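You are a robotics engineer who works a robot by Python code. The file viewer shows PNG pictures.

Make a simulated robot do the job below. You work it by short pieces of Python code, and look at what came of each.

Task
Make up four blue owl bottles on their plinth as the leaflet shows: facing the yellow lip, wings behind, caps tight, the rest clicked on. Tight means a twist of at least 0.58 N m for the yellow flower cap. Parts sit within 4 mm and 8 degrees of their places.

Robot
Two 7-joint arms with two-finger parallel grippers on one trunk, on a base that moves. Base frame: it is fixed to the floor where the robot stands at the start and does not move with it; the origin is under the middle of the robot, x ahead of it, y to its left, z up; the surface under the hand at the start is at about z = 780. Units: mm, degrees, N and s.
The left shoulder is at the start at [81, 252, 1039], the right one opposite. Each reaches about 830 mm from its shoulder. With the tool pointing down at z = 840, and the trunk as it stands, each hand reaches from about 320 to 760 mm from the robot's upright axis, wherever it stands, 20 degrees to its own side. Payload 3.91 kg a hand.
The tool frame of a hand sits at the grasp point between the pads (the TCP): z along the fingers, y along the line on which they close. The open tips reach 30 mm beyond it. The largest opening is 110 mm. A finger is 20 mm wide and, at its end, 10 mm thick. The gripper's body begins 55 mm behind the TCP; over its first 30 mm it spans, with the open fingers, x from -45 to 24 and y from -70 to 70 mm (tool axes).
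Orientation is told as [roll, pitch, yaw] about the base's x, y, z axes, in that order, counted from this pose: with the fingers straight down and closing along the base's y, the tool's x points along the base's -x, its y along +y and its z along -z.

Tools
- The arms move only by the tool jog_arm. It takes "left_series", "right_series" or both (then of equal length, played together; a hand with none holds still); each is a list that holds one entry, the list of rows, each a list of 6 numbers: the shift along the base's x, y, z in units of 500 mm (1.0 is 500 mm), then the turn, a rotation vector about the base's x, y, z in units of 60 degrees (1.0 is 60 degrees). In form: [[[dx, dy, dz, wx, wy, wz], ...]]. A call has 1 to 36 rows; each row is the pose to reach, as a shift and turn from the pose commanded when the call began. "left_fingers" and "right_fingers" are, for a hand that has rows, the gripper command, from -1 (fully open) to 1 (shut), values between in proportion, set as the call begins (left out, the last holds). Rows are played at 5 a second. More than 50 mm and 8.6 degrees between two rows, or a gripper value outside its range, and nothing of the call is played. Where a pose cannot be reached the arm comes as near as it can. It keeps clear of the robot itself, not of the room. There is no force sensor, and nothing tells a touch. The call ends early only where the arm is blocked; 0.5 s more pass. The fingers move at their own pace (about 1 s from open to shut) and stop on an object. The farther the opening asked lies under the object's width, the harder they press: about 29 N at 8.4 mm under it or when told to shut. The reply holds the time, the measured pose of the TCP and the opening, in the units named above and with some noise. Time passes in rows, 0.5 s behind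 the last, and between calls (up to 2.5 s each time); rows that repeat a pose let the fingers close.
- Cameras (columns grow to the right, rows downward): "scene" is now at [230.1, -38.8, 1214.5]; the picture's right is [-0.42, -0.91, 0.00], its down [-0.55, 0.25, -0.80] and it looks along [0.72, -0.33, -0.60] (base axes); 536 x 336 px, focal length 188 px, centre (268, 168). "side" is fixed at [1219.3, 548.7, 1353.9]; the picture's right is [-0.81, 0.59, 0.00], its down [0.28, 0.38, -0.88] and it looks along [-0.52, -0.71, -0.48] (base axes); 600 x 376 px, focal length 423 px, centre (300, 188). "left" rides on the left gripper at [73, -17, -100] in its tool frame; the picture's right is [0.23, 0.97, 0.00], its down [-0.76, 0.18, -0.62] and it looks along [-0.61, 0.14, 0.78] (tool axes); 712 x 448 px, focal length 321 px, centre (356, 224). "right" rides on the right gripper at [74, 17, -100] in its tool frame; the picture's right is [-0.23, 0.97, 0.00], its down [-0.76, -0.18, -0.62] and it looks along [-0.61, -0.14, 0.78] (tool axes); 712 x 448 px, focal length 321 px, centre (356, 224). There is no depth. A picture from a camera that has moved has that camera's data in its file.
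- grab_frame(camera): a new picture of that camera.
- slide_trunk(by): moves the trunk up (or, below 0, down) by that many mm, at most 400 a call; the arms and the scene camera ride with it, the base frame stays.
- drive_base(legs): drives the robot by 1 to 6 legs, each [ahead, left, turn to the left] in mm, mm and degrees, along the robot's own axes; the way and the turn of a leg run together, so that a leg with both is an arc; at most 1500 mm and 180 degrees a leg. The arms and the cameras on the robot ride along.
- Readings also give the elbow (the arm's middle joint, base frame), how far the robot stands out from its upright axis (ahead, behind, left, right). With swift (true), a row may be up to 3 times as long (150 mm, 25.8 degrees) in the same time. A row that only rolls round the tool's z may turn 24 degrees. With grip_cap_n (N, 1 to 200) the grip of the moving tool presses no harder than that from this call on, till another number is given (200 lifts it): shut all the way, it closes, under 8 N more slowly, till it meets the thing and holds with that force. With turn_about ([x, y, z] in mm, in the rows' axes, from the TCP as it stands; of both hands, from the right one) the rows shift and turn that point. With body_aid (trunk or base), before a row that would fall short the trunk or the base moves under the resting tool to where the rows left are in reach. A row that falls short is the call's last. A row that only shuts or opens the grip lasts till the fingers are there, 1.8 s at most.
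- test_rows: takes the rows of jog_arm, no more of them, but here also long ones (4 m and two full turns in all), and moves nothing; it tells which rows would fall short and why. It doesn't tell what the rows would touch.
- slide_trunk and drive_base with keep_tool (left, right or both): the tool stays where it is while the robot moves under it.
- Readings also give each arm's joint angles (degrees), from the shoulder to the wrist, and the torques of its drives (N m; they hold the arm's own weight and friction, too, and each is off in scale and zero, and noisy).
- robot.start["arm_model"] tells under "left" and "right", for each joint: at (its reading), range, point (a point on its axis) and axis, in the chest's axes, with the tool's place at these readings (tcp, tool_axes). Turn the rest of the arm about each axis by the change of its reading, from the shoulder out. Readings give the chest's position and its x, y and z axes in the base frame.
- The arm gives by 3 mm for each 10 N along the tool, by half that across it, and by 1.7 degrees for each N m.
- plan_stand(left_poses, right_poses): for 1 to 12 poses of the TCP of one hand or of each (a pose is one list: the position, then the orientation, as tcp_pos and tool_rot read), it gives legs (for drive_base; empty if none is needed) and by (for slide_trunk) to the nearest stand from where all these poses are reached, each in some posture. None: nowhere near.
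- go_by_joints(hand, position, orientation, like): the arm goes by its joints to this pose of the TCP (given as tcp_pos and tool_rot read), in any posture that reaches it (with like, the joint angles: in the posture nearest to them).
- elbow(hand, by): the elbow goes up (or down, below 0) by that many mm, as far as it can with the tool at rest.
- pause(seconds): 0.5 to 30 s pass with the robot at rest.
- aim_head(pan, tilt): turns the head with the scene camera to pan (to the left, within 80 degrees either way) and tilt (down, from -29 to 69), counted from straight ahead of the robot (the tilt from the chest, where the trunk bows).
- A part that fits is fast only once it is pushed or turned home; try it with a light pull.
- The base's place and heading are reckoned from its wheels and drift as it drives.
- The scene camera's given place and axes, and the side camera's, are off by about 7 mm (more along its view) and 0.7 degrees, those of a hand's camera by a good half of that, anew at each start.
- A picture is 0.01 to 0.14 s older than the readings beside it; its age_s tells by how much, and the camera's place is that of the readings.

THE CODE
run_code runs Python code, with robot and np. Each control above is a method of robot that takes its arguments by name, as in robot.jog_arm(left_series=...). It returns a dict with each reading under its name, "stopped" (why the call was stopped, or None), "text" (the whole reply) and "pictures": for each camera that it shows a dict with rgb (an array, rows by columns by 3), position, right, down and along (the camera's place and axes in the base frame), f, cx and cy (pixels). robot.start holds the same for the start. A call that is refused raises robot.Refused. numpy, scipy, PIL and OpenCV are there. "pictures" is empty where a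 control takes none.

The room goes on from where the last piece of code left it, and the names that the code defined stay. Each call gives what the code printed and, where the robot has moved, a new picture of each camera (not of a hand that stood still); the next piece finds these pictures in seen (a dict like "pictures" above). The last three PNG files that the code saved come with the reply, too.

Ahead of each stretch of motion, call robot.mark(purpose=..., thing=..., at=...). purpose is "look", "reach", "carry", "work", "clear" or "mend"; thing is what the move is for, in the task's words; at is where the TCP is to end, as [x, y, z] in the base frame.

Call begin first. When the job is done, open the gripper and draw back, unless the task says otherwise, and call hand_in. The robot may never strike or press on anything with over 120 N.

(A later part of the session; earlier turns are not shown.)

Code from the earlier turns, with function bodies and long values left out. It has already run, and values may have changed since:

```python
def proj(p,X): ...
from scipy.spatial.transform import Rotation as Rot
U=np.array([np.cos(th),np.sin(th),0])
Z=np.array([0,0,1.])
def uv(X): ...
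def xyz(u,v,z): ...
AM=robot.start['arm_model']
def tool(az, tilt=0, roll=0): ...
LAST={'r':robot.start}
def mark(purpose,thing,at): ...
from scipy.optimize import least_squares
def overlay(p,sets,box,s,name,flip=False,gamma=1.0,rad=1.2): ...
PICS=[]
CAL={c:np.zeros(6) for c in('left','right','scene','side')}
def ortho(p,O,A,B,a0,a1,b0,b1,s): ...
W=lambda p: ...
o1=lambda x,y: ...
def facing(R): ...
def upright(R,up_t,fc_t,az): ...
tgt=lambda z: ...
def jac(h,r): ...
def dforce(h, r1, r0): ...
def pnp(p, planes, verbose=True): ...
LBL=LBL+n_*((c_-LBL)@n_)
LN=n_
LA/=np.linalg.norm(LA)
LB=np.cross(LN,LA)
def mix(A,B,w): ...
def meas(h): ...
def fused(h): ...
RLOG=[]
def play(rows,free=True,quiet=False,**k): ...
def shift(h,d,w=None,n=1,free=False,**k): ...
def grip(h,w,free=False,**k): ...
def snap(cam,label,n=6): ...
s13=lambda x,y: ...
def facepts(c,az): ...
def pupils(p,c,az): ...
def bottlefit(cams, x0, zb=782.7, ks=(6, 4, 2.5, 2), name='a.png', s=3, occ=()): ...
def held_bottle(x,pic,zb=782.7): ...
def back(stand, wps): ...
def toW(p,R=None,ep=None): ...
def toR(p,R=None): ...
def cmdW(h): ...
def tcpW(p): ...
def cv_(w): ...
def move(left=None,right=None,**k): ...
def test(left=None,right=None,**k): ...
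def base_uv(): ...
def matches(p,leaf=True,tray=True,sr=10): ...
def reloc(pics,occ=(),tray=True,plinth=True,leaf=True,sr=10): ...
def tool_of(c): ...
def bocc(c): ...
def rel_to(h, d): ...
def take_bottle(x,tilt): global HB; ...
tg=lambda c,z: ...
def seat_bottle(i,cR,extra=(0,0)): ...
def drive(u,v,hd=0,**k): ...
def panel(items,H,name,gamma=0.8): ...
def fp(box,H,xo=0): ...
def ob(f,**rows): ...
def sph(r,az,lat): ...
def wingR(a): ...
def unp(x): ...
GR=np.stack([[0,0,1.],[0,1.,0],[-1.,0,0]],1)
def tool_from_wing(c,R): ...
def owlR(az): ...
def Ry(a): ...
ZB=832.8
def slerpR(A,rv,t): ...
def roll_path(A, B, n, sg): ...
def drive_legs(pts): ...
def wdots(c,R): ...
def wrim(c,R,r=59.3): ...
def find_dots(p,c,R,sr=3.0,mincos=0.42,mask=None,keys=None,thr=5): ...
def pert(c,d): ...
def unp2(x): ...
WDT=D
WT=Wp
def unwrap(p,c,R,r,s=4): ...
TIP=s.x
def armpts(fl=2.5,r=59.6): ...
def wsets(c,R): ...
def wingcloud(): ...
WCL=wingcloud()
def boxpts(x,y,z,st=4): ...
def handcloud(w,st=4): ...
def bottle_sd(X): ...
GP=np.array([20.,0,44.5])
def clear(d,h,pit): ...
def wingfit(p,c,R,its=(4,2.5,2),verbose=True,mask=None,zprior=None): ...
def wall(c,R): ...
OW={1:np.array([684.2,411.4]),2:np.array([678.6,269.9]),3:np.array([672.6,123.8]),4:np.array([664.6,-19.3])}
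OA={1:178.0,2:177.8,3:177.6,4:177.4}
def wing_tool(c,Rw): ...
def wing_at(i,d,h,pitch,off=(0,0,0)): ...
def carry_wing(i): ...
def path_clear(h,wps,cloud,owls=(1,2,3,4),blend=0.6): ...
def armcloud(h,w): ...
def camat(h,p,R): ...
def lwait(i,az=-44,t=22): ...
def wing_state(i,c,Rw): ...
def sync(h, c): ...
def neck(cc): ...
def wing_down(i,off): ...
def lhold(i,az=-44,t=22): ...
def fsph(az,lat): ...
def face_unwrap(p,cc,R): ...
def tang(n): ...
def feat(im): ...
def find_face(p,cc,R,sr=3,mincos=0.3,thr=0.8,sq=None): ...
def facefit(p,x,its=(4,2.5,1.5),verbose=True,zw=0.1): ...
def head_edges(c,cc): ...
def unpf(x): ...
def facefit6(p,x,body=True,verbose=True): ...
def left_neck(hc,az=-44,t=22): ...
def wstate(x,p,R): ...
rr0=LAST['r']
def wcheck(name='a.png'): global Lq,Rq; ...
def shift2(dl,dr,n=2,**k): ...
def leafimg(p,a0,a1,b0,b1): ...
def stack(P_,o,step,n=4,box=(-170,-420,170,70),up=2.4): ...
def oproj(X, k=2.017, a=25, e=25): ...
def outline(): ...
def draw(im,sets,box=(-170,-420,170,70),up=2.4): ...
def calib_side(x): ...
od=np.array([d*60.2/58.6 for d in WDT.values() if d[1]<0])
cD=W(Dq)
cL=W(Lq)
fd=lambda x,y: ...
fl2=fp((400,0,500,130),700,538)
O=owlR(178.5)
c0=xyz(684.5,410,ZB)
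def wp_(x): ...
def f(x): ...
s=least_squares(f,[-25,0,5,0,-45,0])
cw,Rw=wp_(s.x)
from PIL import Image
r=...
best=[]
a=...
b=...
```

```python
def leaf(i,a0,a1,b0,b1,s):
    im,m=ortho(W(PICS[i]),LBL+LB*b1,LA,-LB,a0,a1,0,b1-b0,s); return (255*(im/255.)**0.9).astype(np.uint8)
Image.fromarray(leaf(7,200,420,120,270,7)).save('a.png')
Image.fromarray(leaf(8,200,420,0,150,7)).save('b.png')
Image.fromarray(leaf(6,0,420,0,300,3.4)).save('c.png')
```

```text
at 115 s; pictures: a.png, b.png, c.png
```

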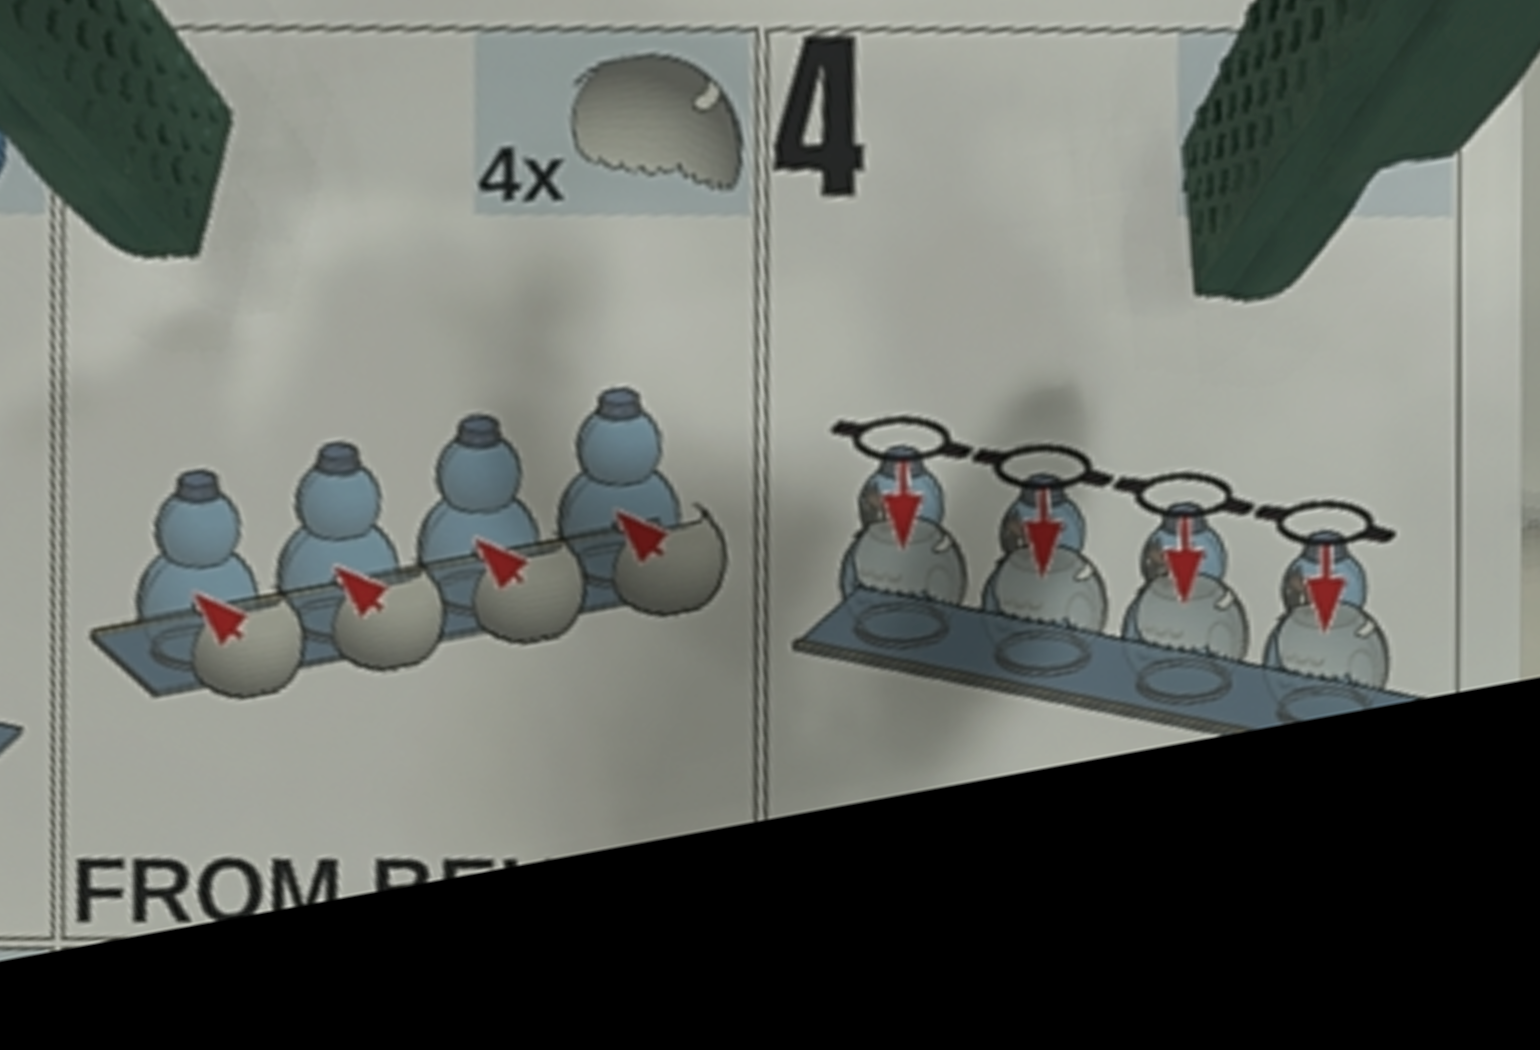

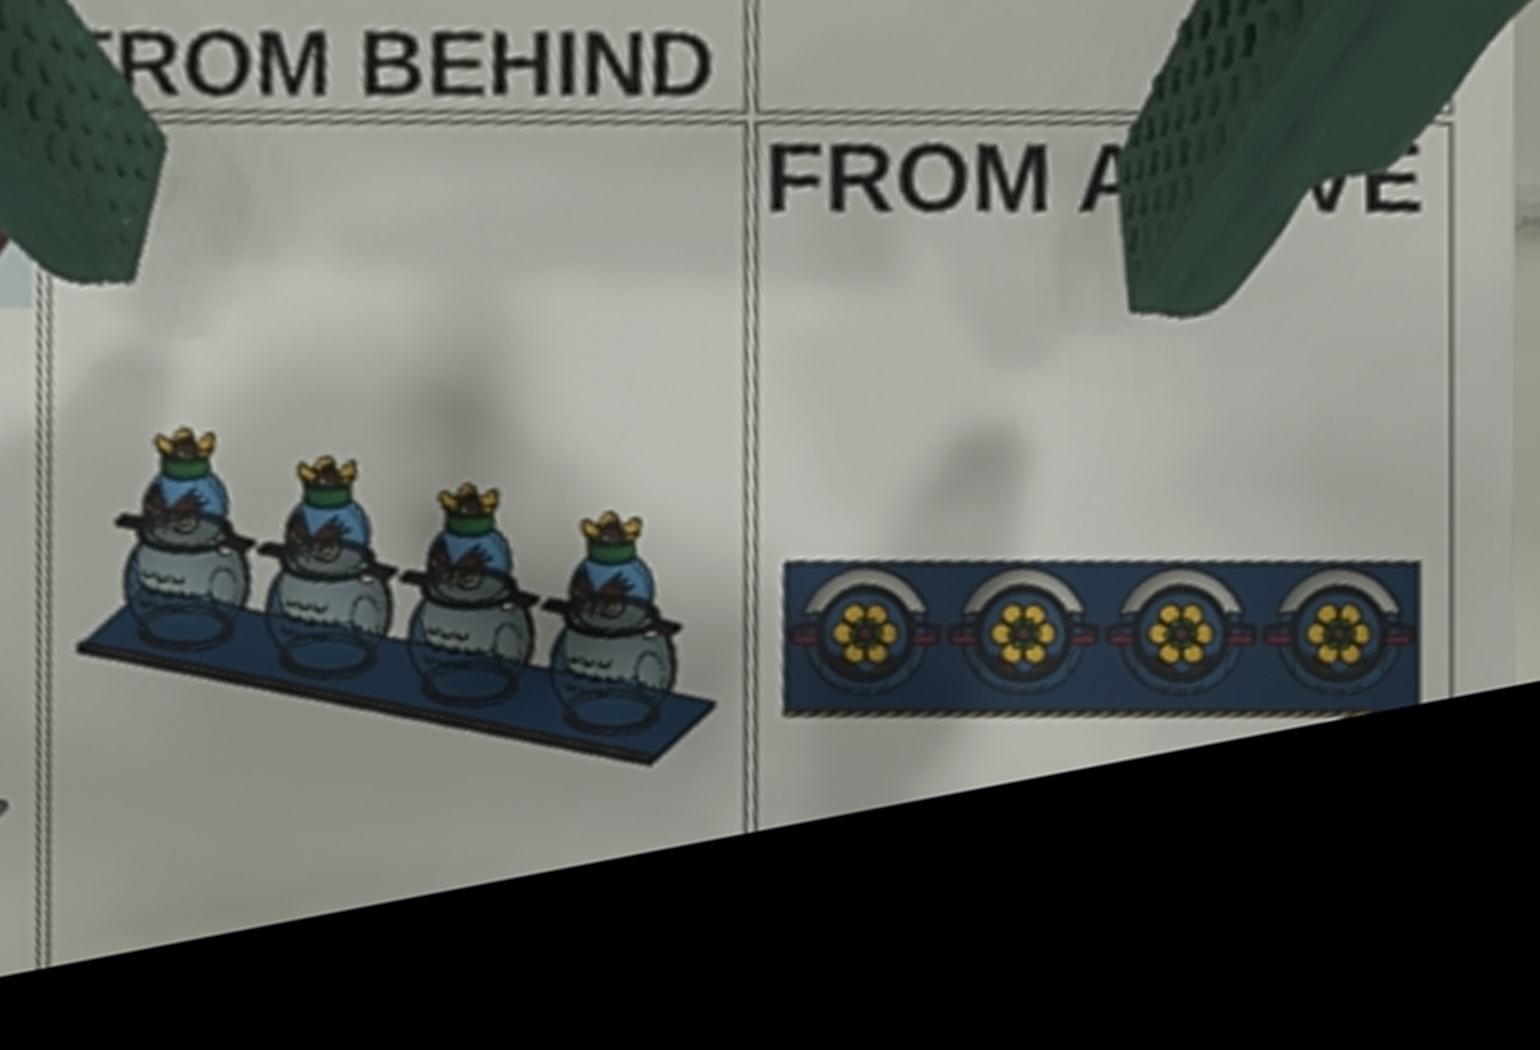

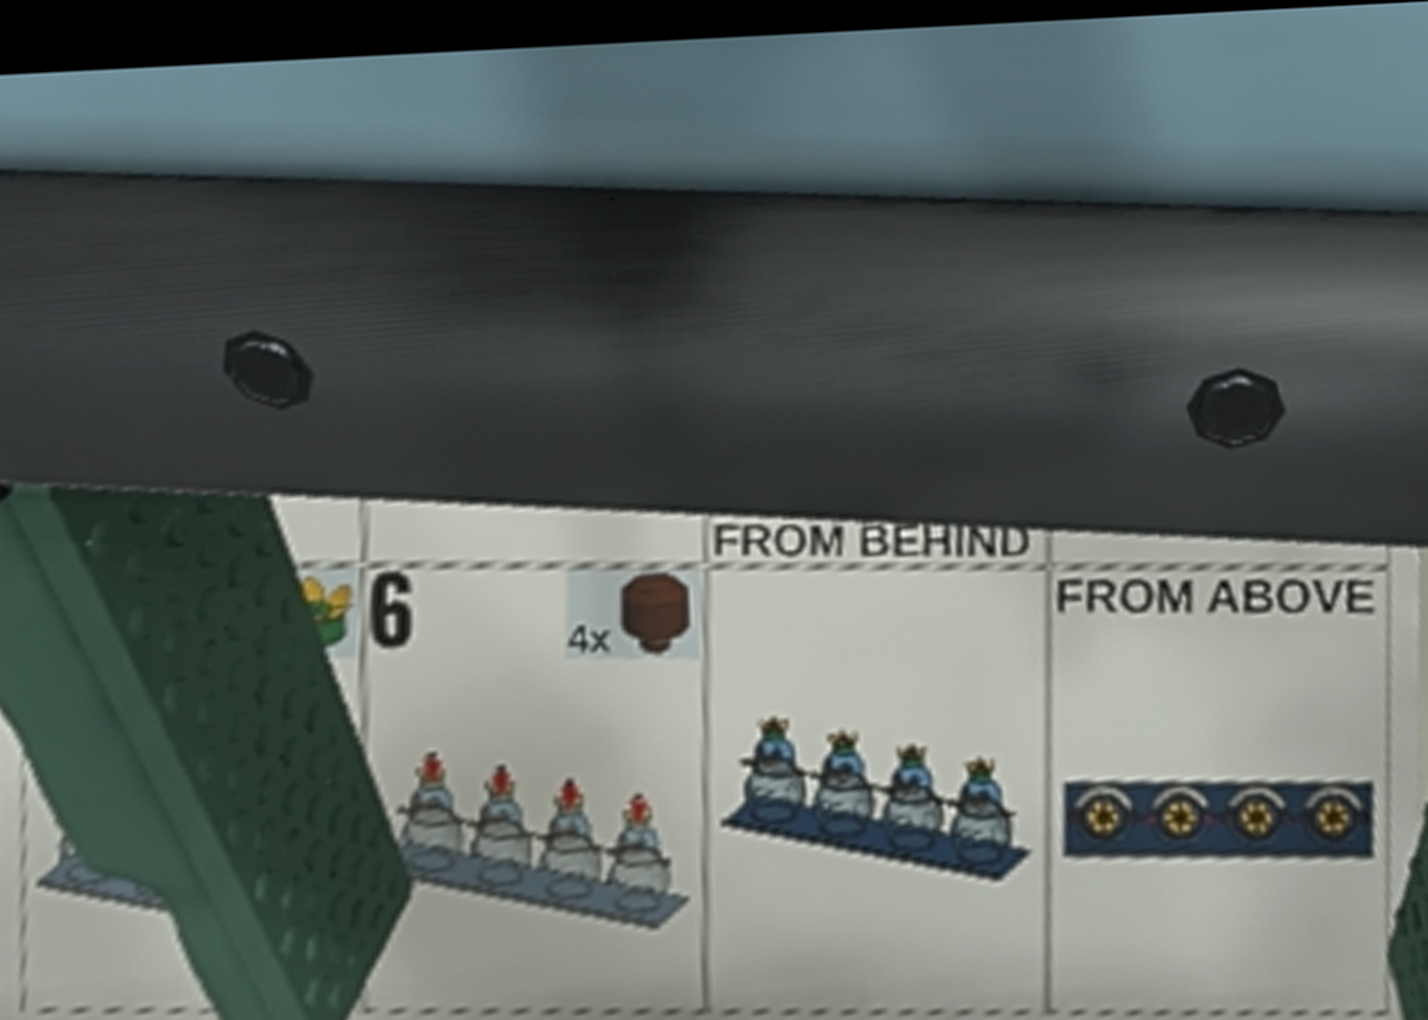

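```python
print(len(RLOG)); print(RLOG[-1][1].keys())
O=owlR(OA[1]); C=xyz(*OW[1],ZB)
for k in range(len(RLOG)-26,len(RLOG)):
    fr,r=RLOG[k]
    p=np.array(r['right_tcp_pos'],float)
    pw=toW(p) if not isinstance(toW(p),tuple) else toW(p)[0]
    e=O.T@(pw-C)
    print(k,r.get('time_s',r.get('time')),'R tcp in owl',np.round(e,1),'rot',r['right_tool_rot'],'w',r['right_gripper_width'],'F',dforce('right',r,rr0)[:3],'| L',np.round(uv(toW(np.array(r['left_tcp_pos'],float))),1),r['left_gripper_width'])
```

```text
45
dict_keys(['stopped', 'text', 'time', 'left_tcp_pos', 'left_tool_rot', 'left_gripper_width', 'left_joint angles', 'left_joint torques', 'left_elbow', 'right_tcp_pos', 'right_tool_rot', 'right_gripper_width', 'right_joint angles', 'right_joint torques', 'right_elbow', "right joints allow a turn about the tool's z of", 'trunk travel left (down, up)', 'robot x, y, heading', 'stands out', 'chest position', 'chest axes', 'head pan, tilt'])
19 65.3 R tcp in owl [-331.   890.3   84. ] rot [0.1, -44.9, 5.3] w 69.1 F [ 0.9  1.6 -2.3] | L [ 626.2  455.8 1039.9] 110.0
20 68.3 R tcp in owl [-149.3  632.3  278.9] rot [-0.1, -45.2, -18.3] w 69.2 F [18.8  9.3  5.5] | L [ 626.2  455.7 1039.9] 110.0
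21 79.5 R tcp in owl [ 11.3  -4.9 106.3] rot [0.1, -44.9, -18.5] w 69.2 F [6.2 1.3 1.9] | L [ 599.8  701.2 1039.3] 110.0
22 80.5 R tcp in owl [ 8.7 -1.7 84.7] rot [-0.1, -45.2, -18.4] w 69.2 F [ 6.3  3.  -8.6] | L [ 599.8  701.3 1039.4] 110.0
23 81.3 R tcp in owl [ 8.6 -0.3 79.7] rot [0.2, -44.7, -18.6] w 97.9 F [ 4.2 -1.1  2.1] | L [ 600.7  701.8 1039.1] 110.0
24 86.3 R tcp in owl [-146.3  733.5  112.1] rot [-3.1, -15.2, 4.6] w 109.8 F [ 6.5  3.3 -5.7] | L [ 600.7  701.8 1039. ] 110.0
25 89.6 R tcp in owl [-63.4 637.9  15.4] rot [-3.2, -15.2, 4.9] w 106.1 F [-4.1  3.5 -4.5] | L [ 486.9  797.  1039.6] 110.0
26 90.8 R tcp in owl [-63.1 638.4  15.5] rot [-3.3, -15.3, 4.9] w 90.4 F [-5.8  3.3 -5.1] | L [ 486.8  797.1 1039.6] 110.0
27 96.7 R tcp in owl [ -1.8  -1.7 181.2] rot [1.1, 84.0, 162.7] w 90.1 F [6.7 3.3 1.9] | L [ 610.5  577.1 1019.6] 110.0
28 98.3 R tcp in owl [-13.9  -0.5  97. ] rot [0.1, 83.6, 161.4] w 90.1 F [2.2 2.3 1.4] | L [ 610.6  577.3 1019.2] 110.0
29 100.6 R tcp in owl [ 9.1  1.6 43.6] rot [-16.3, 89.2, 145.1] w 90.1 F [ 1.2  2.7 -1. ] | L [ 670.3  427.8 1005.2] 61.7
30 101.7 R tcp in owl [ 9.1  1.6 43.8] rot [-9.9, 89.2, 151.5] w 90.1 F [ 0.5  1.1 -0.7] | L [676.2 418.3 978.3] 47.8
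31 102.5 R tcp in owl [ 9.2  1.5 43.6] rot [-12.2, 89.2, 149.1] w 90.1 F [-0.1  0.4  1.3] | L [676.  417.8 978.6] 33.9
32 103.0 R tcp in owl [ 9.6  1.7 44. ] rot [-11.3, 89.2, 149.9] w 90.1 F [0. 0. 0.] | L [676.  417.1 977.1] 33.9
33 104.0 R tcp in owl [17.8  0.1 44.6] rot [-2.6, 89.2, 158.6] w 90.3 F [-0.9  3.3 -0.2] | L [676.2 417.  977.1] 33.9
34 104.7 R tcp in owl [19.   0.3 44.8] rot [-4.2, 89.1, 157.0] w 90.3 F [-5.1  0.1  2. ] | L [676.1 417.2 977.1] 33.9
35 105.4 R tcp in owl [21.   0.1 44.1] rot [-13.8, 89.2, 147.8] w 90.2 F [-11.1  -0.8   4.4] | L [676.  416.1 977.2] 33.9
36 106.2 R tcp in owl [21.9  0.1 46. ] rot [-23.9, 89.3, 137.3] w 90.4 F [-21.9  -1.1   1.6] | L [673.8 417.  976.7] 33.9
37 108.0 R tcp in owl [13.3 -2.6 45.6] rot [-12.5, 89.1, 148.9] w 90.4 F [0.6 0.7 0.3] | L [674.3 416.8 977.9] 33.9
38 109.0 R tcp in owl [ 3.  -0.3 44.2] rot [-8.9, 89.3, 152.4] w 90.4 F [ 1.6  0.6 -0.4] | L [674.4 416.8 977.9] 33.9
39 110.2 R tcp in owl [16.7  1.5 45. ] rot [-12.5, 89.1, 148.8] w 90.4 F [-1.6  1.5 -0.1] | L [674.  416.4 977.8] 33.9
40 112.3 R tcp in owl [35.1  1.1 45. ] rot [-8.8, 89.4, 152.4] w 87.7 F [-8.6  2.9 -2.4] | L [673.4 415.9 976.3] 33.9
41 113.3 R tcp in owl [31.5 -0.2 44.7] rot [18.1, 89.5, 179.1] w 87.7 F [ 1.9  2.4 -1.7] | L [673.4 416.5 976.3] 33.9
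42 113.9 R tcp in owl [30.   0.3 45.5] rot [14.5, 89.1, 175.0] w 87.7 F [15.   5.6 -2.9] | L [676.  415.7 976.2] 33.9
43 114.6 R tcp in owl [31.  -0.5 43.4] rot [26.0, 89.5, -173.2] w 87.7 F [ 0.6  3.1 -2.7] | L [675.8 415.6 976.1] 33.9
44 115.2 R tcp in owl [30.4 -2.  43.3] rot [4.9, 89.3, 166.3] w 108.5 F [-1.2 -2.5  1.7] | L [675.8 415.6 976.1] 33.9
at 115 s; pictures: none, as the robot has not moved
```

```python
Rq=snap('right','Rq');Lq=snap('left','Lq');Dq=snap('side','Dq',n=10)
def wo(c,R,i=1):
    O=owlR(OA[i]); return np.round(O.T@(c-xyz(*OW[i],ZB)),1),np.round(np.degrees(Rot.from_matrix(O.T@R).as_rotvec()),1)
print(wo(cw,Rw),OW,OA)
ol=cw+outline()@Rw.T
print(proj(W(Dq),cw[None]),proj(W(Lq),cw[None]),proj(W(Rq),cw[None]))
panel([(W(Dq),(325,255,425,355),[ol])],1000,'a.png')
panel([(W(Lq),(280,0,540,200),[ol])],1000,'b.png')
panel([(W(Rq),(200,0,600,330),[ol])],1000,'c.png')
print(CAL)
```

```text
(array([-28.6,  -6.4,   8.1]), array([ -4.8, -34.4,   4.3])) {1: array([684. , 411.3]), 2: array([678.6, 269.9]), 3: array([672.6, 123.8]), 4: array([664.6, -19.3])} {1: 177.5, 2: 177.8, 3: 177.6, 4: 177.4}
[[373.8 303.4]] [[403.  70.]] [[362.8 211.4]]
{'left': array([ 1.2, -2.2,  3.8,  0.1,  0. , -0.3]), 'right': array([-1.8, -5.7,  3.3, -0. ,  0. , -0.4]), 'scene': array([ 6.5,  4.3,  9.4,  0.2, -0.3,  0.3]), 'side': array([18.1,  4.7, -1.8, -0.3, -0.8, -0.3])}
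at 115 s; pictures: a.png, b.png, c.png
```

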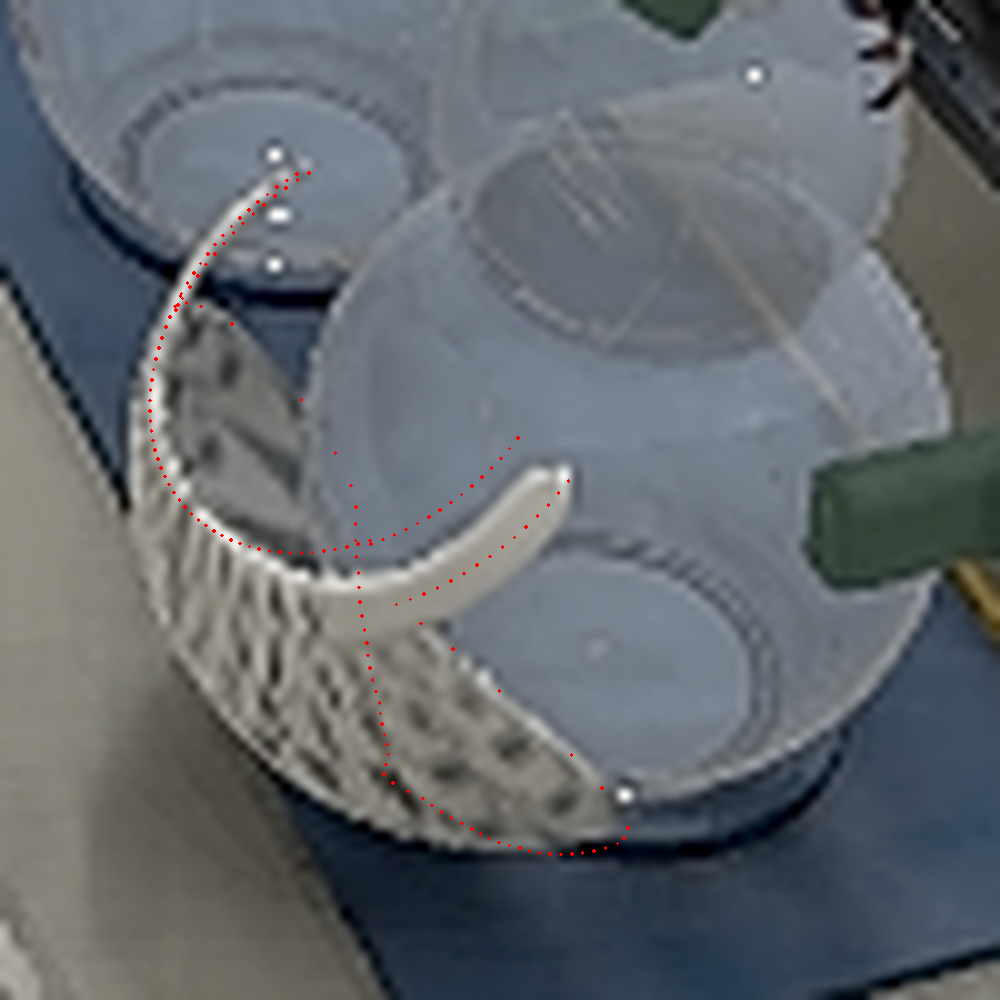

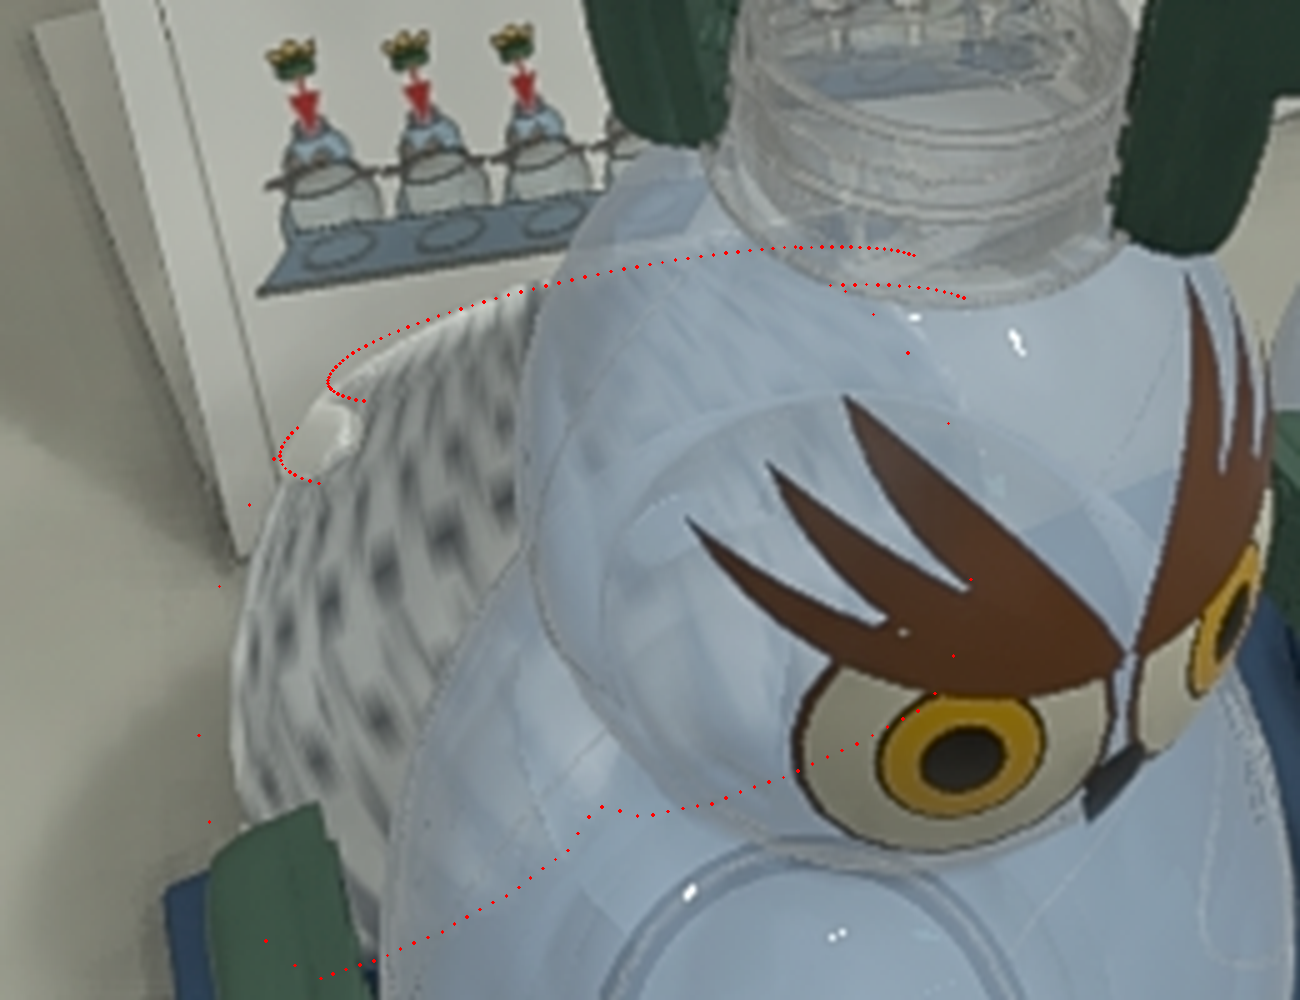

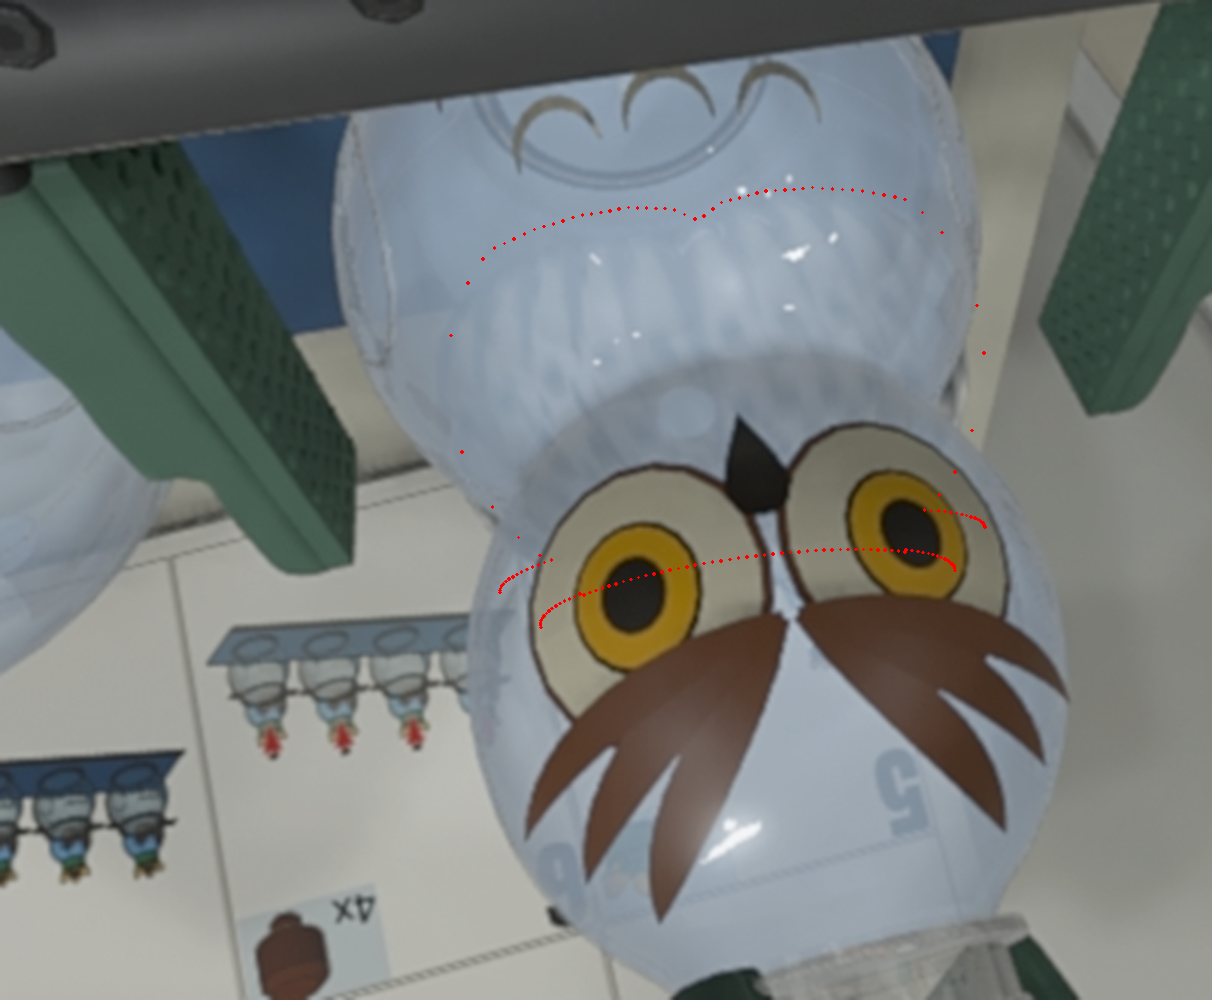

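```python
print(WT); print(GP,GR)
for i in WT:
    R=WT[i][1]; print(i,'x',np.round(uv(R[:,0]*100)),'z',np.round(uv(R[:,2]*100)))
print(base_uv(), uv(cmdW('left')[0]), uv(toW(meas('left')[0])), uv(cmdW('right')[0]))
print(WCL.shape, WCL.min(0), WCL.max(0))
def grasp_w(th,dl=5,lat=0,camtop=True):
    # tool pose in the wing's frame: th from the wing's +x toward +z, tips dl past the arms' widest point, axis lat toward the top/back of it
    a=np.array([np.cos(np.radians(th)),0,np.sin(np.radians(th))]); e=np.array([-a[2],0,a[0]])
    zt=-a; xt=e if camtop else -e
    return np.array([0,0,38.5])+a*(30-dl)+e*lat, np.stack([xt,np.cross(zt,xt),zt],1)
print(grasp_w(0,10,6))
```

```text
{1: (array([ 676.2, -416.9,  842.7]), array([[-0.3, -0.1, -1. ],
       [ 0. ,  1. , -0.1],
       [ 1. , -0.1, -0.3]])), 2: (array([ 640.1, -556.3,  842.6]), array([[-0.3, -0.1, -1. ],
       [ 0. ,  1. , -0.1],
       [ 1. , -0.1, -0.3]])), 3: (array([ 605. , -695.6,  842.7]), array([[-0.3, -0.1, -1. ],
       [ 0. ,  1. , -0.1],
       [ 1. , -0.1, -0.3]])), 4: (array([ 569.2, -835. ,  842.6]), array([[-0.3, -0.1, -1. ],
       [ 0. ,  1. , -0.1],
       [ 1. , -0.1, -0.3]]))}
[20.   0.  44.5] [[ 0.  0. -1.]
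 [ 0.  1.  0.]
 [ 1.  0.  0.]]
1 x [-26.  -4.  96.] z [-90. -35. -26.]
2 x [-26.  -4.  96.] z [-90. -35. -26.]
3 x [-26.  -4.  96.] z [-90. -35. -26.]
4 x [-26.  -4.  96.] z [-90. -35. -26.]
(array([126.7, 397.8]), np.float64(-0.24803073210605442)) [675.8 417.1 962. ] [675.2 415.3 975.6] [653.6 413.1 876.8]
(3864, 3) [-60.6 -58.3 -41.3] [11.3 58.3 45.7]
(array([20. ,  0. , 44.5]), array([[-0.,  0., -1.],
       [ 0.,  1., -0.],
       [ 1., -0., -0.]]))
at 115 s; pictures: none, as the robot has not moved
```

```python
def tw(c,R,g): return c+R@g[0],R@g[1]
def wt(p,Rt,g): R=Rt@g[1].T; return p-R@g[0],R
gL=grasp_w(60,7,3,camtop=False)
O1=owlR(OA[1]); C1=xyz(*OW[1],ZB)
cw=C1+O1@np.array([-30,-3,8.]); Rw=O1@Ry(-36)
pL,RL=tw(cw,Rw,gL); print(uv(pL),uv(RL[:,2]*100),uv(RL[:,0]*100))
def sdmin(p,R,cloud,i=1): return round(float(bottle_sd(p+cloud@R.T-xyz(*OW[i],ZB)).min()),1)
print('hand-bottle',sdmin(pL,RL,armcloud('left',106)),sdmin(pL,RL,handcloud(90,3)),'wing-bottle',sdmin(cw,Rw,WCL))
# lay-down: top toward +v
def lying(u,v,top_az,pitch,z=841.0): return xyz(u,v,z),owlR(top_az+180)@Ry(-pitch)
cD,RD=lying(535,390,90,95); pD,RDt=tw(cD,RD,gL); print(uv(pD),uv(RDt[:,2]*100),uv(RDt[:,0]*100))
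pre=(pL-RL[:,2]*85+U*6,RL)
Rn=cmdW('left')[1]
path=[(cmdW('left')[0]+Z*45,Rn),pre,(pL,RL),(pL+U*22+Z*20,RL),(pL+U*25+Z*175,RL),(xyz(580,450,1060),Rot.from_rotvec(0.55*Rot.from_matrix(RDt@RL.T).as_rotvec()).as_matrix()@RL),(pD+Z*80,RDt),(pD,RDt)]
test(left=path)
```

```text
[742.1 411.8 894.5] [-10.4   0.5 -99.5] [-99.4   4.3  10.5]
hand-bottle 19.3 14.2 wing-bottle -2.3
[535.  450.5 844.6] [ -0.  -90.6 -42.3] [ -0.  -42.3  90.6]
32 rows: left hand would fall short: row 14, 15, 16, 29, 30, 31, 32 (row 14: the arm would meet the robot's body; short by 45.0 mm and 0.0 degrees; the last pose is in reach with the trunk moved by 50.0 mm; with body_aid the robot looks for a place from which the rows are in reach)
at 115 s; pictures: scene, side
```

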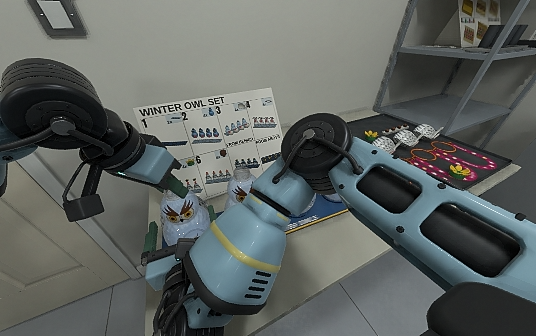

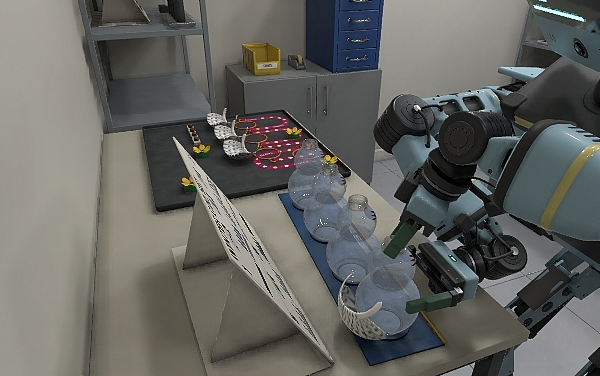

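```python
pr,Rr=cmdW('right'); pl,Rl=cmdW('left')
def rwait(i): return xyz(OW[i][0]-120,OW[i][1]-175,1035),tool(45,32,180)
def slerp(A,B,t): return Rot.from_rotvec(t*Rot.from_matrix(B@A.T).as_rotvec()).as_matrix()@A
rw_=rwait(1)
rp=[(pr-Rr[:,2]*55+Z*5,Rr),(xyz(565,335,975),slerp(Rr,rw_[1],0.45)),rw_]
path_clear('right',rp,armcloud('right',108))
test(right=rp)
pre=(pL-RL[:,2]*88,RL)
lp=[(pl+Z*45,Rl,20),pre+(20,6)]
print(uv(pre[0]))
test(left=lp,right=rp)
```

```text
clear owls 8 (at 0.00) leaflet 142 lowest 824
13 rows: right hand would fall short: row 6, 7, 8, 9, 10, 11, 12, 13 (row 6: joint 4 at its end (1 is at the shoulder); short by 8.0 mm and 2.0 degrees; another posture of the arm reaches the last pose; with body_aid the robot looks for a place from which the rows are in reach)
[751.3 411.4 982. ]
13 rows: right hand would fall short: row 6, 7, 8, 9, 10, 11, 12, 13 (row 6: joint 4 at its end (1 is at the shoulder); short by 8.0 mm and 2.0 degrees; another posture of the arm reaches the last pose; with body_aid the robot looks for a place from which the rows are in reach)
at 115 s; pictures: scene, side
```

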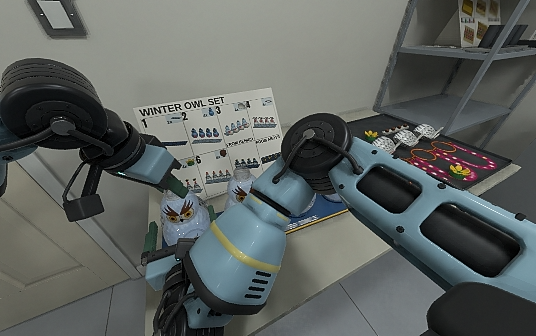

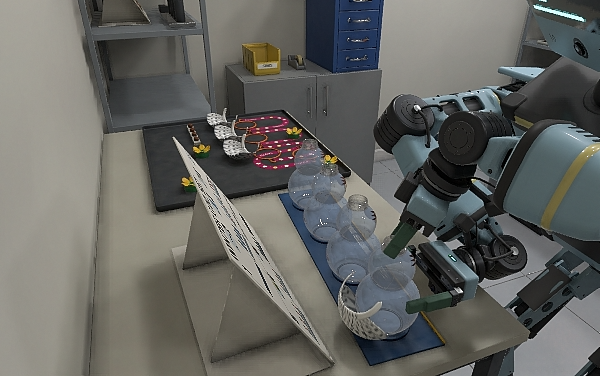

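```python
print(LAST['r']['right_joint angles'],LAST['r']['left_joint angles'],AM['right']['range'])
for du,dv,z,az,t in [(-60,-175,1035,45,25),(-45,-160,1030,40,25),(-30,-170,1030,35,22)]:
    rw_=(xyz(OW[1][0]+du,OW[1][1]+dv,z),tool(az,t,180))
    rp=[(pr-Rr[:,2]*48+Z*5,Rr),(xyz(598,345,965),slerp(Rr,rw_[1],0.45)),rw_]
    path_clear('right',rp,armcloud('right',108))
    test(right=rp)
```

```text
[128.6, -2.0, -125.0, 111.2, 8.2, -111.1, -52.1] [136.2, 23.7, -88.0, 98.4, -90.0, 75.8, -146.8] [[-66.0, 170.0], [-23.0, 147.0], [-147.0, 147.0], [2.0, 144.0], [-164.0, 164.0], [-115.0, 115.0], [-172.0, 172.0]]
clear owls 8 (at 0.00) leaflet 142 lowest 824
14 rows: every row is in reach
clear owls 8 (at 0.00) leaflet 142 lowest 824
14 rows: every row is in reach
clear owls 8 (at 0.00) leaflet 142 lowest 824
14 rows: every row is in reach
at 115 s; pictures: scene, side
```

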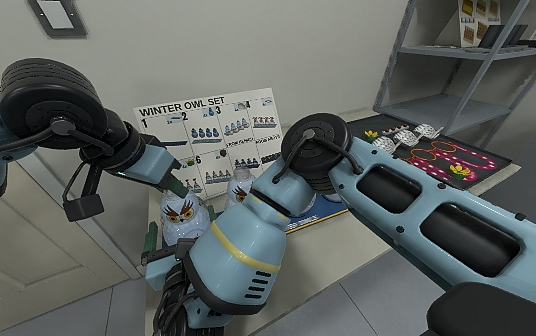

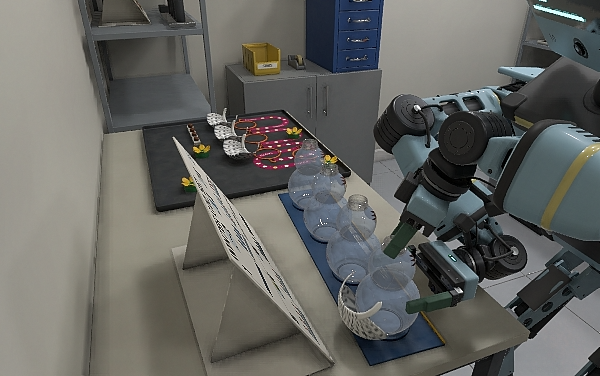

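```python
def rwait(i): return xyz(OW[i][0]-60,OW[i][1]-185,1035),tool(45,25,180)
rw_=rwait(1)
mark('mend','wings',toR(pre[0]))
r=shift2([0,0,13],(toR(pr-Rr[:,2]*40)-toR(pr)),n=2)
pr,Rr=cmdW('right'); pl,Rl=cmdW('left')
rp=[(xyz(598,345,965),slerp(Rr,rw_[1],0.45)),rw_]
lp=[(pl+Z*2,Rl,1.0),(pl+Z*42,Rl,20),pre+(20,6)]
test(left=lp,right=rp)
```

```text
left at [678.9 411.6 977. ] lag [ 0.7 -0.6  2. ] [ 0.2 -0.3  0.1] w 33.9 q [136, 23, -87, 98, -90, 77, -148] tq [14.16, -0.37, 7.3, -1.29, 0.09, -0.39, 0.0]
  right at [615.6 408.  879.3] lag [-0.3 -2.1  2. ] [-0.2  0.2  0.1] w 108.5 q [138, -12, -132, 117, 23, -115, -37] tq [13.6, 1.73, 4.97, -0.4, -0.53, -1.5, -0.02]
15 rows: every row is in reach
at 116 s; pictures: scene, right, side
```

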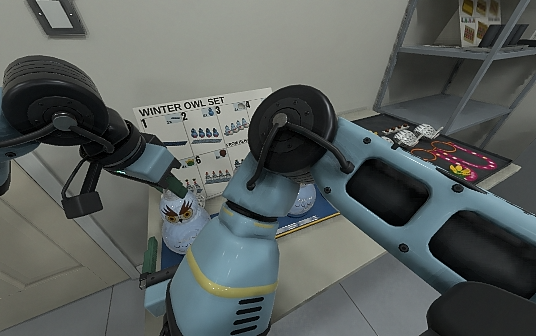

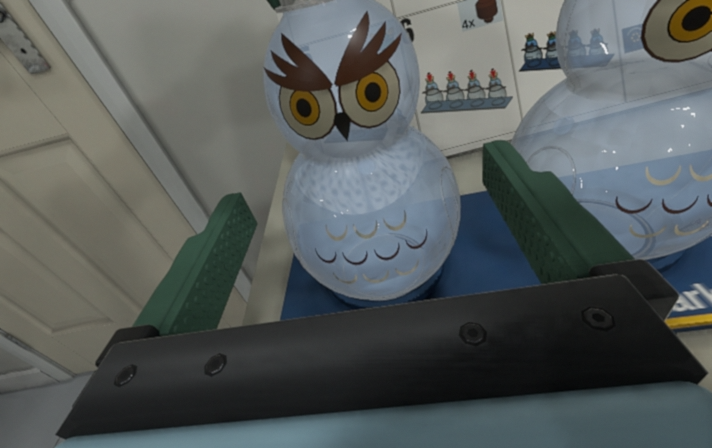

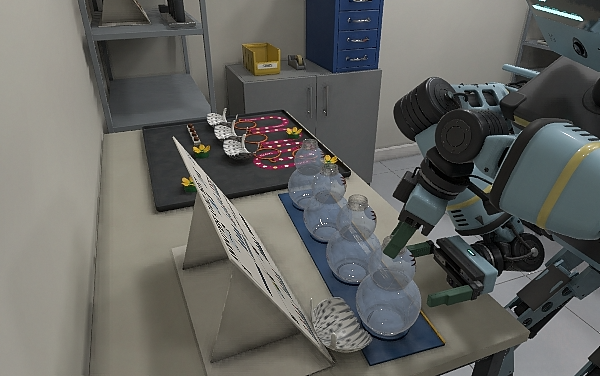

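```python
r=move(left=lp,right=rp,lw=106,rw=64)
Lq=snap('left','Lw');Dq=snap('side','Dw',n=10);Rq=snap('right','Rw')
print(proj(W(Lq),cw[None]))
ol=cw+outline()@Rw.T
panel([(W(Lq),(200,60,560,380),[ol])],1000,'a.png')
panel([(W(Dq),(325,255,425,355),[ol])],800,'b.png')
```

```text
left at [752.6 405.8 983. ] lag [-1.  -0.8  1. ] [0.2 0.2 0. ] w 106.3 q [137, -4, -92, 38, -75, 104, -139] tq [19.68, 0.93, 4.94, 0.0, 0.04, -0.14, 0.05]
  right at [ 626.   222.5 1035. ] lag [-0.5  1.1  0. ] [-0.2  0.2  0. ] w 63.9 q [149, 50, -91, 115, 104, -76, -159] tq [13.85, -3.54, 5.89, -2.09, -0.22, 0.32, 0.13]
[[362.3  68.7]]
at 120 s; pictures: scene, right, left, side, a.png, b.png
```

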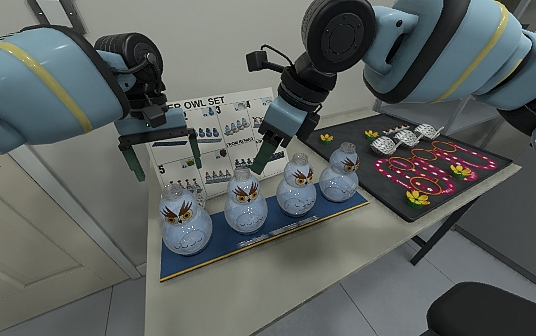

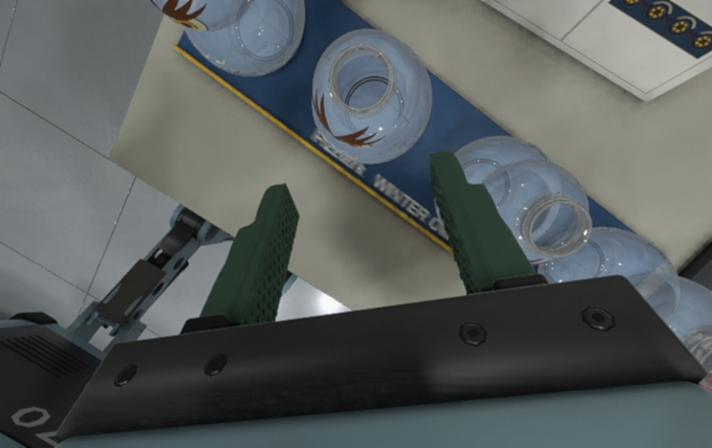

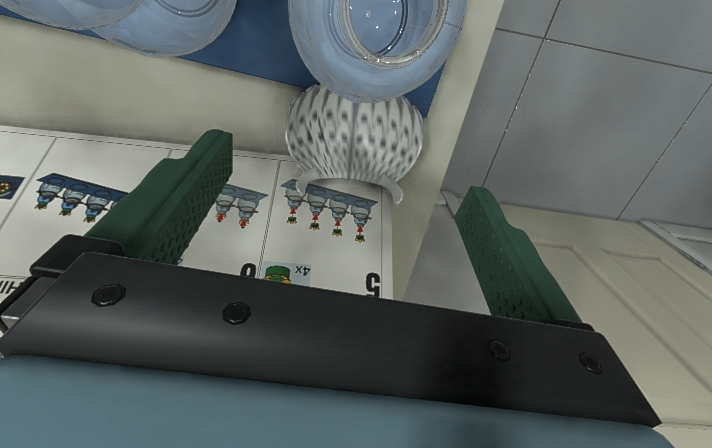

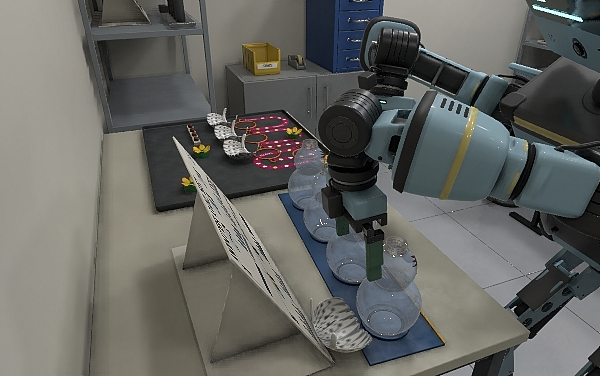

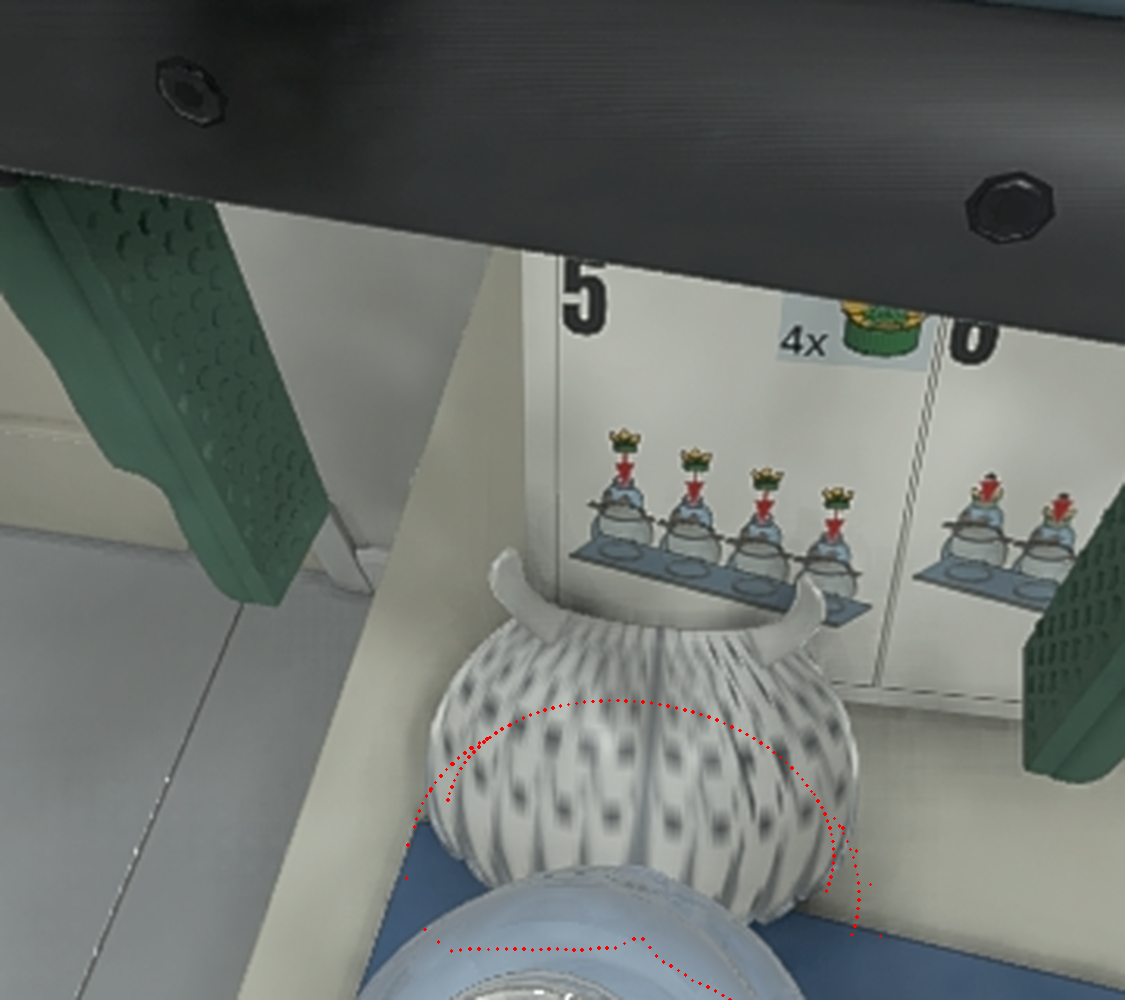

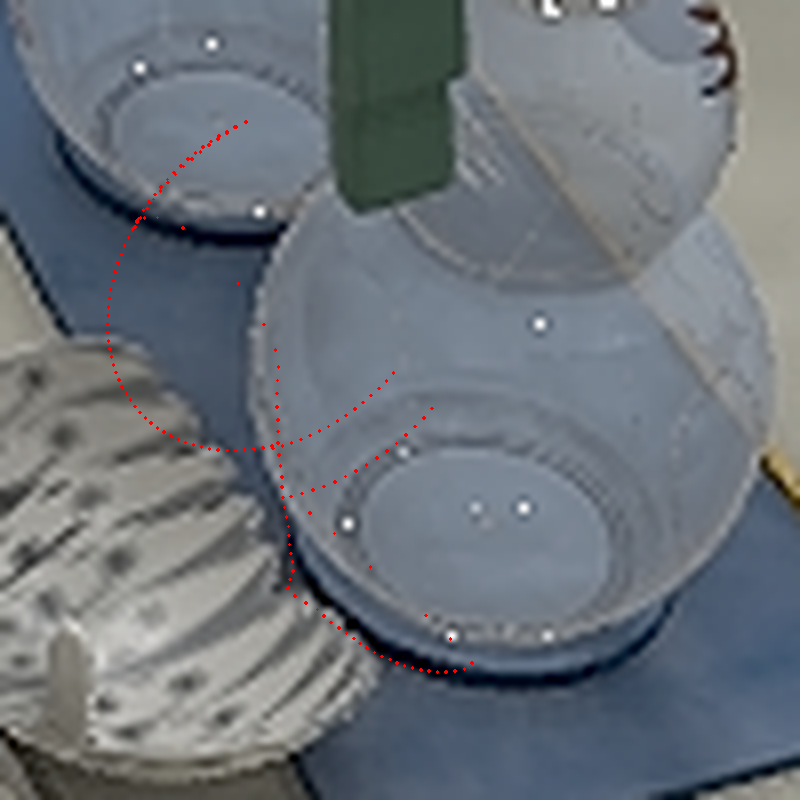

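```python
wl=W(Lq); wd=W(Dq)
tl=fp((200,60,560,380),1000,0) 
panel([(wl,(270,70,440,220))],900,'a.png')
panel([(wd,(295,280,385,365))],900,'b.png')
```

```text
at 120 s; pictures: a.png, b.png
```

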